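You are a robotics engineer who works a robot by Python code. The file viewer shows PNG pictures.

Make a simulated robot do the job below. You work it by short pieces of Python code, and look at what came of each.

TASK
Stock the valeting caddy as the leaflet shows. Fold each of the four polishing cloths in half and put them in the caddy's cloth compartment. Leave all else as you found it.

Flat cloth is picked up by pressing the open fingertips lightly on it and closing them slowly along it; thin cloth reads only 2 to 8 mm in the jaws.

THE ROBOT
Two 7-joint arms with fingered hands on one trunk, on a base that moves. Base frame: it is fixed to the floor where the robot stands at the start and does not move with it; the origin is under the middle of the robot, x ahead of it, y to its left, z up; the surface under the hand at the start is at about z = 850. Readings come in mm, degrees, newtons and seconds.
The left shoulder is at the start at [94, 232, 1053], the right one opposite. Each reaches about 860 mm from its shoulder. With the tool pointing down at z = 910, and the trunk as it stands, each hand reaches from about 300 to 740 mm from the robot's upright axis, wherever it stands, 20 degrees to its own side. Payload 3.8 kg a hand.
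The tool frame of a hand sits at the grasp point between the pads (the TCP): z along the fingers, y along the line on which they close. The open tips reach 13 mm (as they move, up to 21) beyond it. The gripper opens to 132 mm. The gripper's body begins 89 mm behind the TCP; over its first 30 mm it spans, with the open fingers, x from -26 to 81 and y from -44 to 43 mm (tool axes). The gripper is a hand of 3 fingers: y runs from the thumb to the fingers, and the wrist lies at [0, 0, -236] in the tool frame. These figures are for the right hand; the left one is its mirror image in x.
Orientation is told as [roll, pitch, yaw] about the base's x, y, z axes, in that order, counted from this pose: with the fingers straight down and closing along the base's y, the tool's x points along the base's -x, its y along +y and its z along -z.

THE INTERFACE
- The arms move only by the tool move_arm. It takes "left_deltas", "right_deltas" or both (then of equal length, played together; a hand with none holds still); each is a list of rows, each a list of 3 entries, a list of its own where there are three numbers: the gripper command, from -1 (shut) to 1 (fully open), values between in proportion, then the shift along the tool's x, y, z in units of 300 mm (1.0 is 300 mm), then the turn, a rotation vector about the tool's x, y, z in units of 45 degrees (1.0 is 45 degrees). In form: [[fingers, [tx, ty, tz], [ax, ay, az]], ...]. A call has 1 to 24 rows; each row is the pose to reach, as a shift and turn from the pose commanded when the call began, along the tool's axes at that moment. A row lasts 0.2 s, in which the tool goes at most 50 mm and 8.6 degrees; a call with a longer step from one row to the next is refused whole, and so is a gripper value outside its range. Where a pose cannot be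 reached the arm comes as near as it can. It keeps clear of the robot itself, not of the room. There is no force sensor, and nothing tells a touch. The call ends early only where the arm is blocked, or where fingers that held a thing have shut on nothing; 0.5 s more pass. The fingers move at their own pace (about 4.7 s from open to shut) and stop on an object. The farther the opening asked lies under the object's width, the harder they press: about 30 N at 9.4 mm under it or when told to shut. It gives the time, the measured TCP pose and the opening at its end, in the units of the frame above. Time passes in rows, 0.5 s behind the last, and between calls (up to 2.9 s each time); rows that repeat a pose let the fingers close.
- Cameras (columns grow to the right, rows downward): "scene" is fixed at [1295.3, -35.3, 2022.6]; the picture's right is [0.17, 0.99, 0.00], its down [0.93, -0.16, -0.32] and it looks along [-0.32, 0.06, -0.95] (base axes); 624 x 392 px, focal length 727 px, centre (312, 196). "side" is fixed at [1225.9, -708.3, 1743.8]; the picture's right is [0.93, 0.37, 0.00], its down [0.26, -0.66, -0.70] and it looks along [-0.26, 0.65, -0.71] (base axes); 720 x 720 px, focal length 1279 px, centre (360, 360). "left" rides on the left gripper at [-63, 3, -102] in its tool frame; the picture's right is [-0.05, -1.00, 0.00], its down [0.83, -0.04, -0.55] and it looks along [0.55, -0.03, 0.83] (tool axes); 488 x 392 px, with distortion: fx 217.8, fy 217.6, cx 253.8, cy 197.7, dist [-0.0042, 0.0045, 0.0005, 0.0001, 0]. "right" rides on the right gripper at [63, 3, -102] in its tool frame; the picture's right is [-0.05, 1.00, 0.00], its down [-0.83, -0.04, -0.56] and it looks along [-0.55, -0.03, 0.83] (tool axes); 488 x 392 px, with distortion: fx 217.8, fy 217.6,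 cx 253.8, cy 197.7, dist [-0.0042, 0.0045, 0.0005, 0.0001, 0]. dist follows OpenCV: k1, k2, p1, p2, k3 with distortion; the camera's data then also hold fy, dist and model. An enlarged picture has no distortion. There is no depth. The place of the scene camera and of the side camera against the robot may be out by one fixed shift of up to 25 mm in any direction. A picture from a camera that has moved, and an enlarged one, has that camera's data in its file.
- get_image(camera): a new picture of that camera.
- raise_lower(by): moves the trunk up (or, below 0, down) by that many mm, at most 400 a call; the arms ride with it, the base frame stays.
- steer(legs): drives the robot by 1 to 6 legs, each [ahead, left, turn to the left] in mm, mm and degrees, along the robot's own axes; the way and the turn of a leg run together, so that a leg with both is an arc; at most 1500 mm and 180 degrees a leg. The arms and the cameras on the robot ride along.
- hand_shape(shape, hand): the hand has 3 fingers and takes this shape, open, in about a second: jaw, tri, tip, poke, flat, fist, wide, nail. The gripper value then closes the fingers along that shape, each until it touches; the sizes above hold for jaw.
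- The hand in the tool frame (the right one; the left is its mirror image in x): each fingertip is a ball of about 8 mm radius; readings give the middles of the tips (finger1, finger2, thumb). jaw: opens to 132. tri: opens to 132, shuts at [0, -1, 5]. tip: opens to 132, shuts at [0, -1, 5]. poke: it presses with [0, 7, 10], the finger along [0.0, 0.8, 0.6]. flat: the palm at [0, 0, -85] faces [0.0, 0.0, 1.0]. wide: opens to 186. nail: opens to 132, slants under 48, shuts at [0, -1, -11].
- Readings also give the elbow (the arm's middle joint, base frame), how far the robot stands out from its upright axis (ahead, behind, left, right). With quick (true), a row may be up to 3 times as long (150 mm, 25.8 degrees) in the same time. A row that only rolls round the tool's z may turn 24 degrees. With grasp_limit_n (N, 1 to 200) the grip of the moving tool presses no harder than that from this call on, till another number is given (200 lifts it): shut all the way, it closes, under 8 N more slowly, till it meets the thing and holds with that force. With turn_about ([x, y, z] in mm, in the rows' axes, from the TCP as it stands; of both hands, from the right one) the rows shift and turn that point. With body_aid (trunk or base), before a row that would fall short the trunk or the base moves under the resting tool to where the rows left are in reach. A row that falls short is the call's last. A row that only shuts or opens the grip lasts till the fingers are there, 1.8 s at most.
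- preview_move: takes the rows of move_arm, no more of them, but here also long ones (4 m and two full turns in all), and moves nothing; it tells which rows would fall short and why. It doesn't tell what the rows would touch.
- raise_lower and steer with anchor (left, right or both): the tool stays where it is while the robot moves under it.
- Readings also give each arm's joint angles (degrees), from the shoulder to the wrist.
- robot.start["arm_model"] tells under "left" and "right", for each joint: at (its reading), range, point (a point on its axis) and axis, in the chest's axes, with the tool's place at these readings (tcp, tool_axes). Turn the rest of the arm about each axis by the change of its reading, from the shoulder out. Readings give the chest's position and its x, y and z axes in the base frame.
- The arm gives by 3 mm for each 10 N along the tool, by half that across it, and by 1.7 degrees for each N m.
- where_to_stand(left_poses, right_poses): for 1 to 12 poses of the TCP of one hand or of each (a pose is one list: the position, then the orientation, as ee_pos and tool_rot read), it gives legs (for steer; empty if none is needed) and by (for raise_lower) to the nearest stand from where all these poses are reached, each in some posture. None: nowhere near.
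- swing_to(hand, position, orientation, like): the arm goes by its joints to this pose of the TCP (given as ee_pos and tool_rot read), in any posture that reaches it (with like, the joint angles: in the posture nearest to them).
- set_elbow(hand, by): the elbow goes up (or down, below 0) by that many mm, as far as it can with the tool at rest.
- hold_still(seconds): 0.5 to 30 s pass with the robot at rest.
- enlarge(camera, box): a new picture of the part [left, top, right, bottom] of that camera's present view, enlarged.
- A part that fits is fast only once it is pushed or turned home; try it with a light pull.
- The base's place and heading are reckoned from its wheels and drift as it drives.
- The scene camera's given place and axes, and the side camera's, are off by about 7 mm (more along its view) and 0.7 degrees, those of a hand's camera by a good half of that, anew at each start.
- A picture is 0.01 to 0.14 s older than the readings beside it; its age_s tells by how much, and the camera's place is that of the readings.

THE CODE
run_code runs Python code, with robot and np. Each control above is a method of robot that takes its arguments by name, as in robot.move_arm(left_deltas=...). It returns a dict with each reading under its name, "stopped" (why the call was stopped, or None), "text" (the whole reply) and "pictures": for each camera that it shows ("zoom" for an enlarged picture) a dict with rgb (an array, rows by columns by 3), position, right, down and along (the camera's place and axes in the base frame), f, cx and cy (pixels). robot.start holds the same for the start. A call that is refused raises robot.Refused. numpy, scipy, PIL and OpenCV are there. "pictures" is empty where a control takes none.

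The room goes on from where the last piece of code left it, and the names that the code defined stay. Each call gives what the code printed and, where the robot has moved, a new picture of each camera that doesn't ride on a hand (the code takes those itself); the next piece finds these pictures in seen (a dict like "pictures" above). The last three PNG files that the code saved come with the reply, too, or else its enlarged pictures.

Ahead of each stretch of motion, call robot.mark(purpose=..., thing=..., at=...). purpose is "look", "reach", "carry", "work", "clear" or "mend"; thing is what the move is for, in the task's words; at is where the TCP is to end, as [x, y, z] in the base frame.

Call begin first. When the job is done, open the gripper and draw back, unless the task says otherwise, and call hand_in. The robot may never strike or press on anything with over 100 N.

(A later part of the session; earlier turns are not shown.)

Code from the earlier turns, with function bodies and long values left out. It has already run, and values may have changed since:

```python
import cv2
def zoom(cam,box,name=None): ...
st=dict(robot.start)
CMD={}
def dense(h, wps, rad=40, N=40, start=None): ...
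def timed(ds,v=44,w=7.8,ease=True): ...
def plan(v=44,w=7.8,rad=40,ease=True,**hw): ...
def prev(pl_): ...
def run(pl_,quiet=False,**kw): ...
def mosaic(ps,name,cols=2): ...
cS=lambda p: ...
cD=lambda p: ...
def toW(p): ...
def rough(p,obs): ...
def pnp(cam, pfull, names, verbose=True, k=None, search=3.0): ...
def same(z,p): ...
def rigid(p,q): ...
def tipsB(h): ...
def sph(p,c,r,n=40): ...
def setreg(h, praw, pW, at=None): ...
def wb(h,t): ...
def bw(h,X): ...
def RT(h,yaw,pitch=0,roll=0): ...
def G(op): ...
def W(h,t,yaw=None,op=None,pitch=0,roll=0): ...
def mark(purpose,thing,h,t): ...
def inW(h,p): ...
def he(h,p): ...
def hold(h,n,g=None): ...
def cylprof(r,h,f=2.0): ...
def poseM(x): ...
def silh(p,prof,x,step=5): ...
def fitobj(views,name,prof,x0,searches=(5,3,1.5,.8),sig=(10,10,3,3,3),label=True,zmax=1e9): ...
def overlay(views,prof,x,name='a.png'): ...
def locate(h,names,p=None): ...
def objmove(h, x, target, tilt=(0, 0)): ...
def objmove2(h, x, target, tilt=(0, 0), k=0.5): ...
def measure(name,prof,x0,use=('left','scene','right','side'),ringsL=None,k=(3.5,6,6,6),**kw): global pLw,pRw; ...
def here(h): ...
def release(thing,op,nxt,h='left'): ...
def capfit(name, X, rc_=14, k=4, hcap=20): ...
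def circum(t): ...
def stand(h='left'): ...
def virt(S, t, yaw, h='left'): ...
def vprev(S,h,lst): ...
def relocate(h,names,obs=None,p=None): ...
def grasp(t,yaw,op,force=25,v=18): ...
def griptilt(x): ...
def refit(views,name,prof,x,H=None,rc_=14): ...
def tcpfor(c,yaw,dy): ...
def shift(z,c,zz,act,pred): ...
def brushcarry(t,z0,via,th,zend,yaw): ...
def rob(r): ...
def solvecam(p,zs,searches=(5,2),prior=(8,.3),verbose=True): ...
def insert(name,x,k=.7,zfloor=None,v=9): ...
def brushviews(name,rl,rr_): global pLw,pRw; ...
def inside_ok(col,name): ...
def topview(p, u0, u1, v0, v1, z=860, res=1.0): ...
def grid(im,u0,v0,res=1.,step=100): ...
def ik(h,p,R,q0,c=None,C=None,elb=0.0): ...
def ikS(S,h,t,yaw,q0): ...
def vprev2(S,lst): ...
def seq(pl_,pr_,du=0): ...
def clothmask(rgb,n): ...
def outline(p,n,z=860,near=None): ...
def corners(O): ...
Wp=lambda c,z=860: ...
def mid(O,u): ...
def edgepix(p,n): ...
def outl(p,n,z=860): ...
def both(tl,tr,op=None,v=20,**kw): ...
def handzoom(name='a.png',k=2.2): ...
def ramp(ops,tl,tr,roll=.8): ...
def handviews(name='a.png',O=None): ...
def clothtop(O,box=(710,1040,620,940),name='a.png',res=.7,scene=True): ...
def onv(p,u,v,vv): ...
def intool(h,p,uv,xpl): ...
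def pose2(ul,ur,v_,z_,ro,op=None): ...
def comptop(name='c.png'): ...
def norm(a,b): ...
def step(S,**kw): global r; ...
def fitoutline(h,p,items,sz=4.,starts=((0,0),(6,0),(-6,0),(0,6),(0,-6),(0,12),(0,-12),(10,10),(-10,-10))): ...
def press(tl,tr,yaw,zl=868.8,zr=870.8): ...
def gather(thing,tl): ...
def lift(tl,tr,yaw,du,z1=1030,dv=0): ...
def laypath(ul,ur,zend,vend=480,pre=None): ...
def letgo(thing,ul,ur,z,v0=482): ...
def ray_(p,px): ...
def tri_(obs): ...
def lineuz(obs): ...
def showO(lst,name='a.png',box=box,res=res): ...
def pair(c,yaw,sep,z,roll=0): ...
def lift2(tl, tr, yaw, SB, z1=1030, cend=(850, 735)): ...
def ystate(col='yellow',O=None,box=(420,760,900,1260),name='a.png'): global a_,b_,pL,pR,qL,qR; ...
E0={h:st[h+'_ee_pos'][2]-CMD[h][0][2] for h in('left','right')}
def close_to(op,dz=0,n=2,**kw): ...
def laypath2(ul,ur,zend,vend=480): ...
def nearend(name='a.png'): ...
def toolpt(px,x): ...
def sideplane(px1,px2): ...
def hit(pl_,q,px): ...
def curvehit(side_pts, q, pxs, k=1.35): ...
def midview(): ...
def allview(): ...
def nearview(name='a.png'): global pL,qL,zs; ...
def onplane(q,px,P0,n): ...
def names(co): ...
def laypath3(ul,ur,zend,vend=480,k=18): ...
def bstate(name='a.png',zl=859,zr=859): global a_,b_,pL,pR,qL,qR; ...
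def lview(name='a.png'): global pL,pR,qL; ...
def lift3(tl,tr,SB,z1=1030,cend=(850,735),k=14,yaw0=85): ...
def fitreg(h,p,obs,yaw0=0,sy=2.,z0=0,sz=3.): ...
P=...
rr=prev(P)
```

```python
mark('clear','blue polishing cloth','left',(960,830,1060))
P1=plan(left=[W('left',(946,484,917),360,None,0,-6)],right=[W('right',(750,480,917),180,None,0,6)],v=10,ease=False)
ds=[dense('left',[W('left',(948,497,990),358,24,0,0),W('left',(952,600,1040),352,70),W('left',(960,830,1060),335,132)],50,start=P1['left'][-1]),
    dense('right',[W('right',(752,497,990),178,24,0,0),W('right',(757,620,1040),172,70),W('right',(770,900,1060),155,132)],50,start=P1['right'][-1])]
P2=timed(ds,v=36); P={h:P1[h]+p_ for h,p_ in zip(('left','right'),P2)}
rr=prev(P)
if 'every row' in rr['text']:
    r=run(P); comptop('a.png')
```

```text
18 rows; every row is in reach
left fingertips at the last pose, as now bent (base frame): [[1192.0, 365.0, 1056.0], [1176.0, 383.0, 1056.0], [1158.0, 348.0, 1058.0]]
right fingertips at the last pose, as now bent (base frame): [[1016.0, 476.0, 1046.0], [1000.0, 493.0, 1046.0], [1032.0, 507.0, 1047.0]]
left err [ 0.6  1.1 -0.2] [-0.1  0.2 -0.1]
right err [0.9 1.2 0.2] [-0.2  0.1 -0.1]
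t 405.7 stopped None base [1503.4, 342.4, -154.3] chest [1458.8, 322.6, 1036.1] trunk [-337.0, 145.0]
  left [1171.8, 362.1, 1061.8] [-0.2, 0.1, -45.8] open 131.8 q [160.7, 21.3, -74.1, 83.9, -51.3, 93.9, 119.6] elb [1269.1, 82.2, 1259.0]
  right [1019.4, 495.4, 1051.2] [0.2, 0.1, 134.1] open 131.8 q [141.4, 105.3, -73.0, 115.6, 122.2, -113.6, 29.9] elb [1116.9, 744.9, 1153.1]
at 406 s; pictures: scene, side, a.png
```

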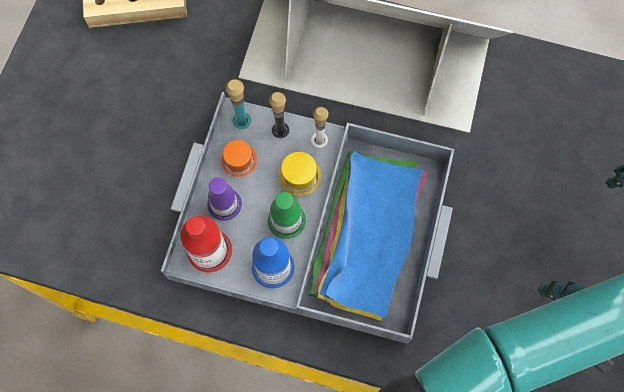

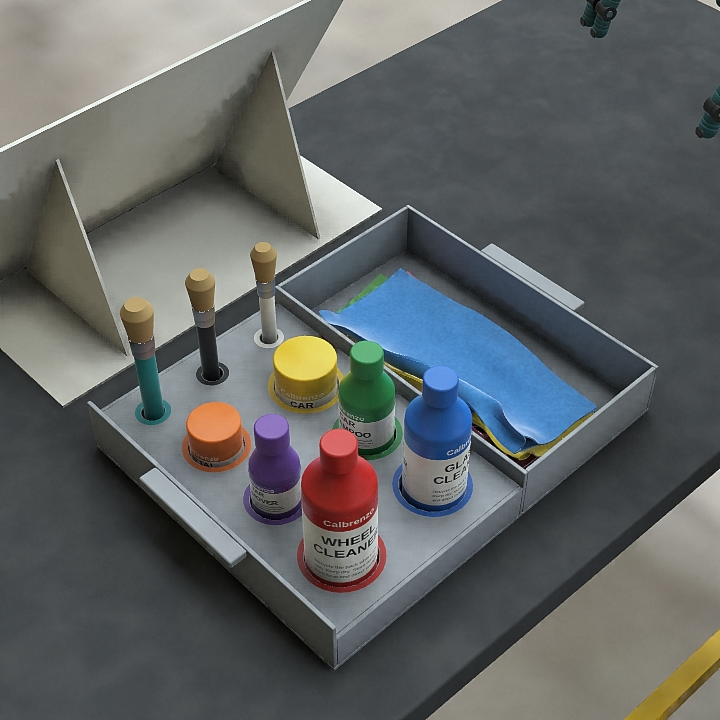

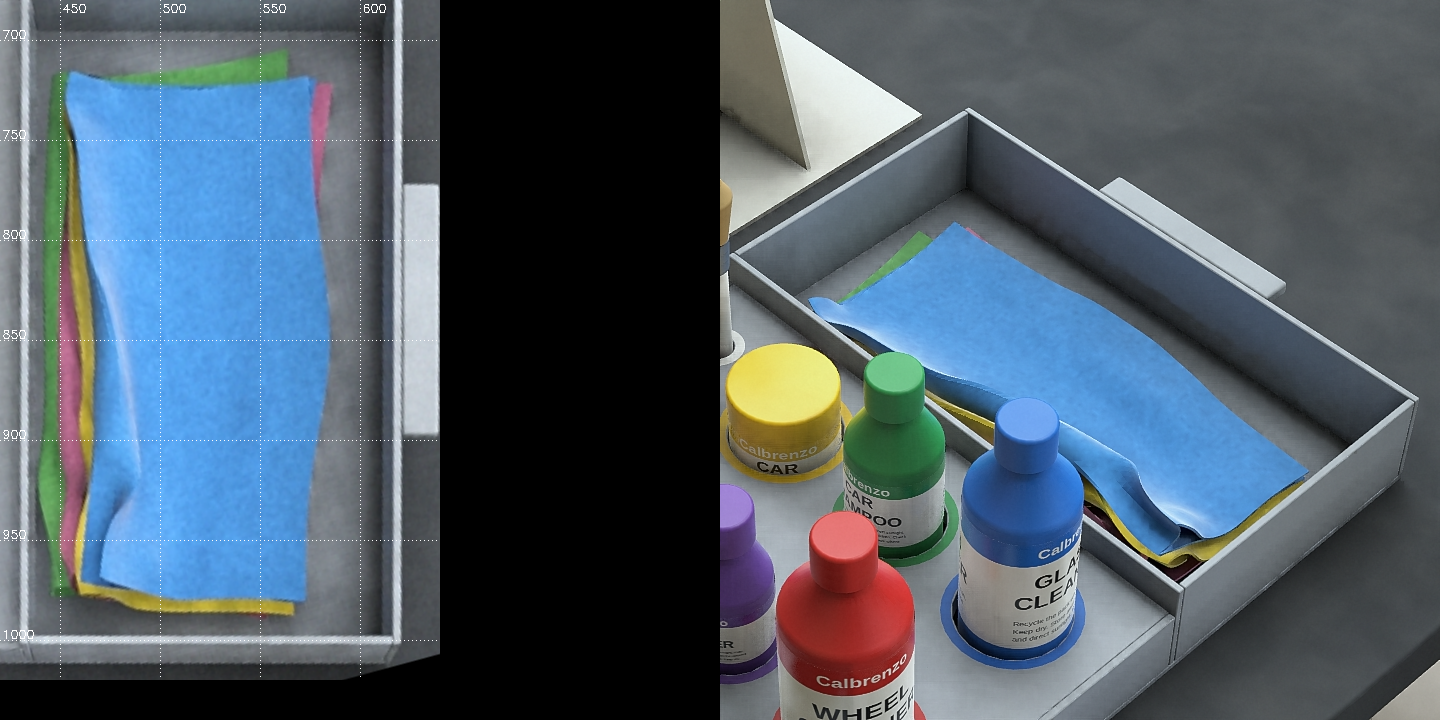

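```python
zd=cD(zoom('side',[450,360,570,470])); zs=cS(zoom('scene',[305,230,395,325]))
a=robot.get_image(camera='scene')['pictures']['scene']['rgb']; b=robot.get_image(camera='side')['pictures']['side']['rgb']
mosaic([zd['rgb'],cv2.resize(zs['rgb'],None,fx=1.6,fy=1.6)],'a.png',2)
s0=robot.start['pictures']
mosaic([s0['scene']['rgb'],a,s0['side']['rgb'],b],'b.png',2)
```

```text
at 406 s; pictures: a.png, b.png
```

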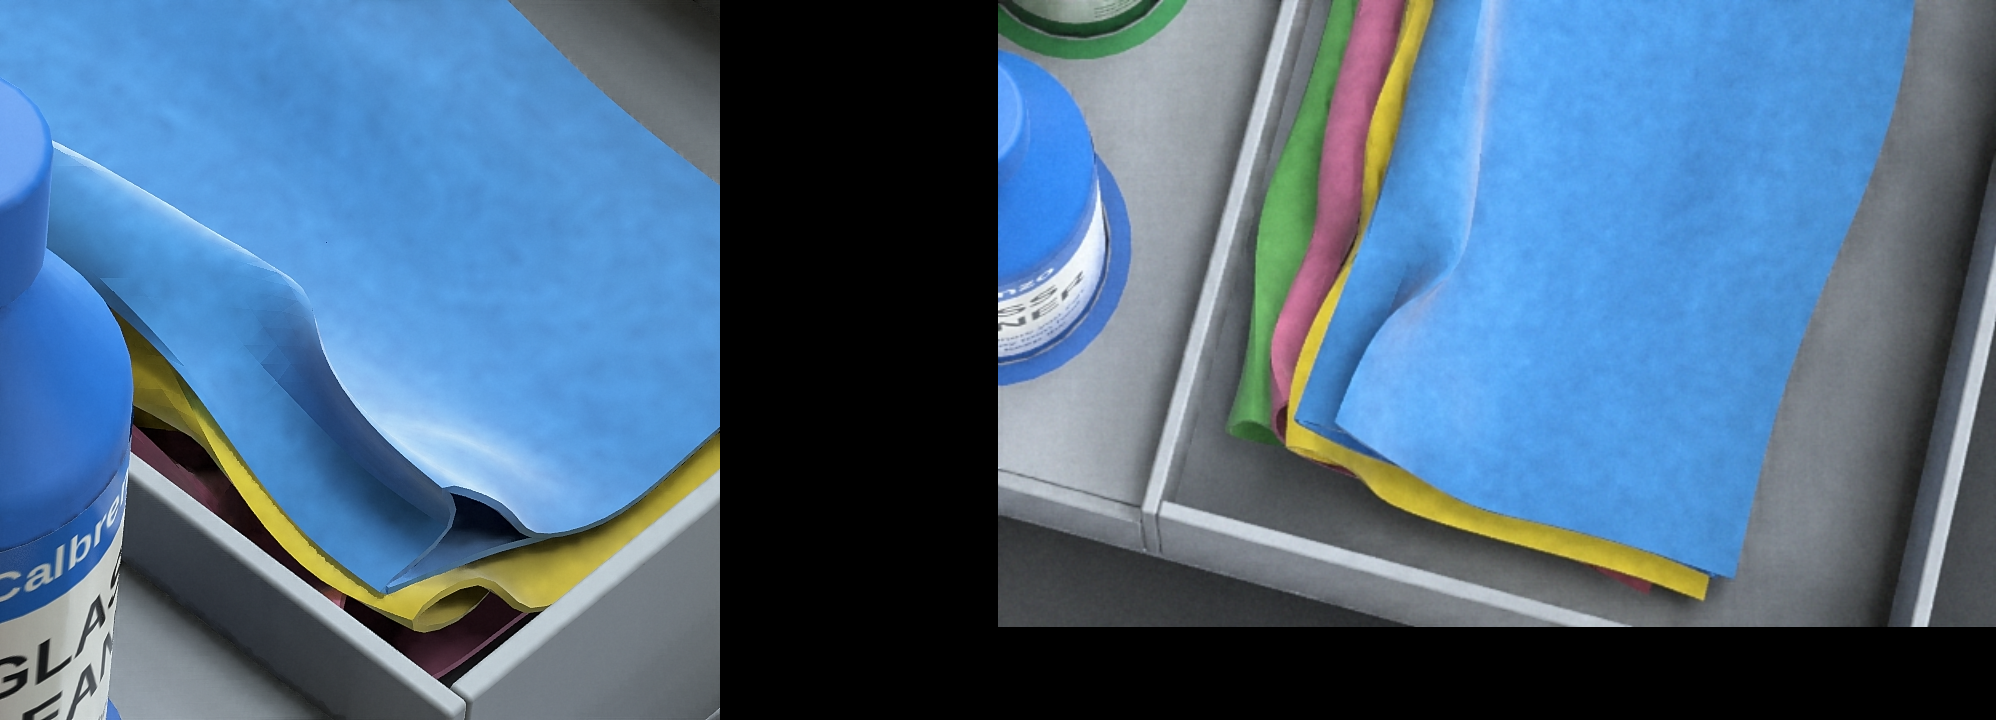

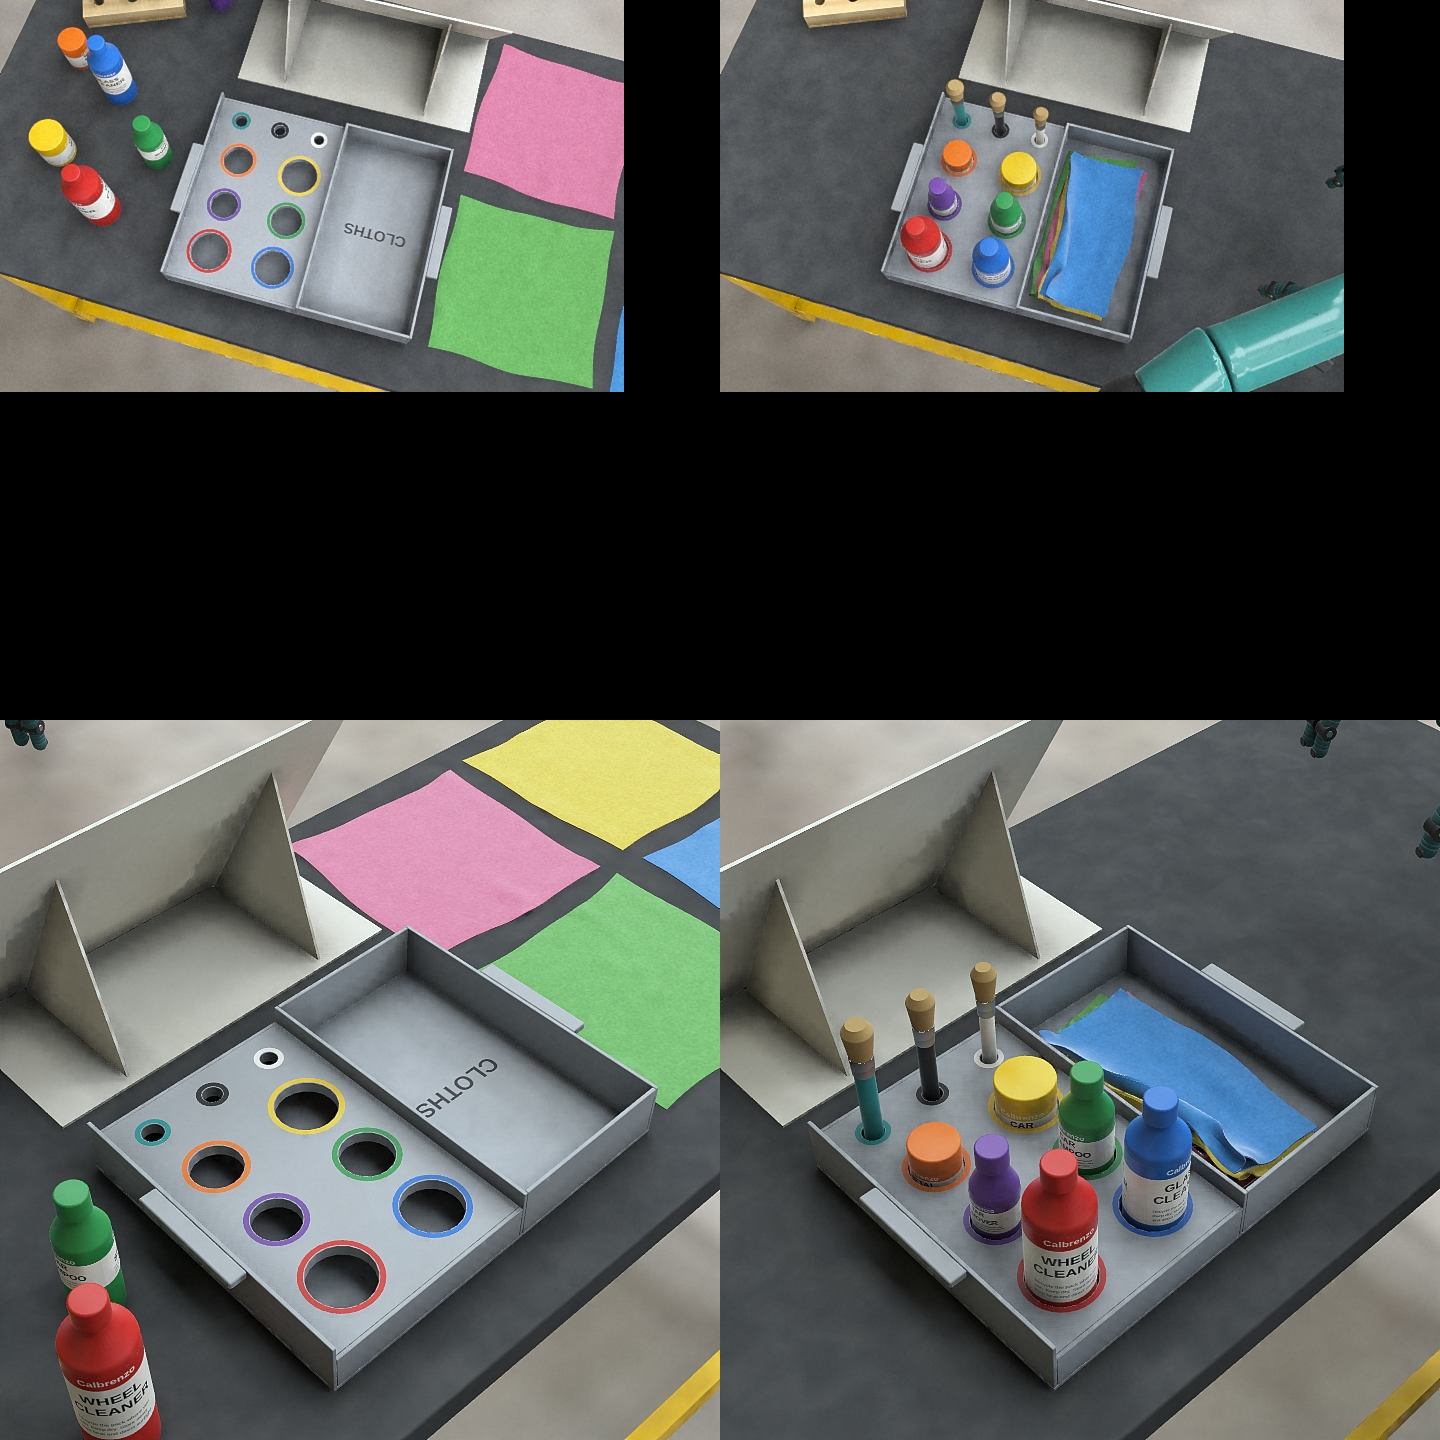

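```python
S=lambda x,y:((x-998)/1.6,y/1.6)
print('crest end',tri_([(zd,(446,488)),(zs,S(1337,428))]))
print('low fold',tri_([(zd,(385,593)),(zs,S(1296,421))]))
print('hump',tri_([(zd,(295,285)),(zs,S(1455,265))]))
print('rim corner',tri_([(zd,(460,690)),(zs,S(1153,508))]))
```

```text
crest end (array([977. , 471.5, 907.3]), [0.5, 0.5])
low fold (array([975.3, 461.4, 891. ]), [0.1, 0.1])
hump (array([931.4, 489. , 901.9]), [0.3, 0.3])
rim corner (array([1009. ,  435.6,  920. ]), [0.0, 0.0])
at 406 s; pictures: none, as the robot has not moved
```

Request:
hand_in()

```text
Handed in.
```

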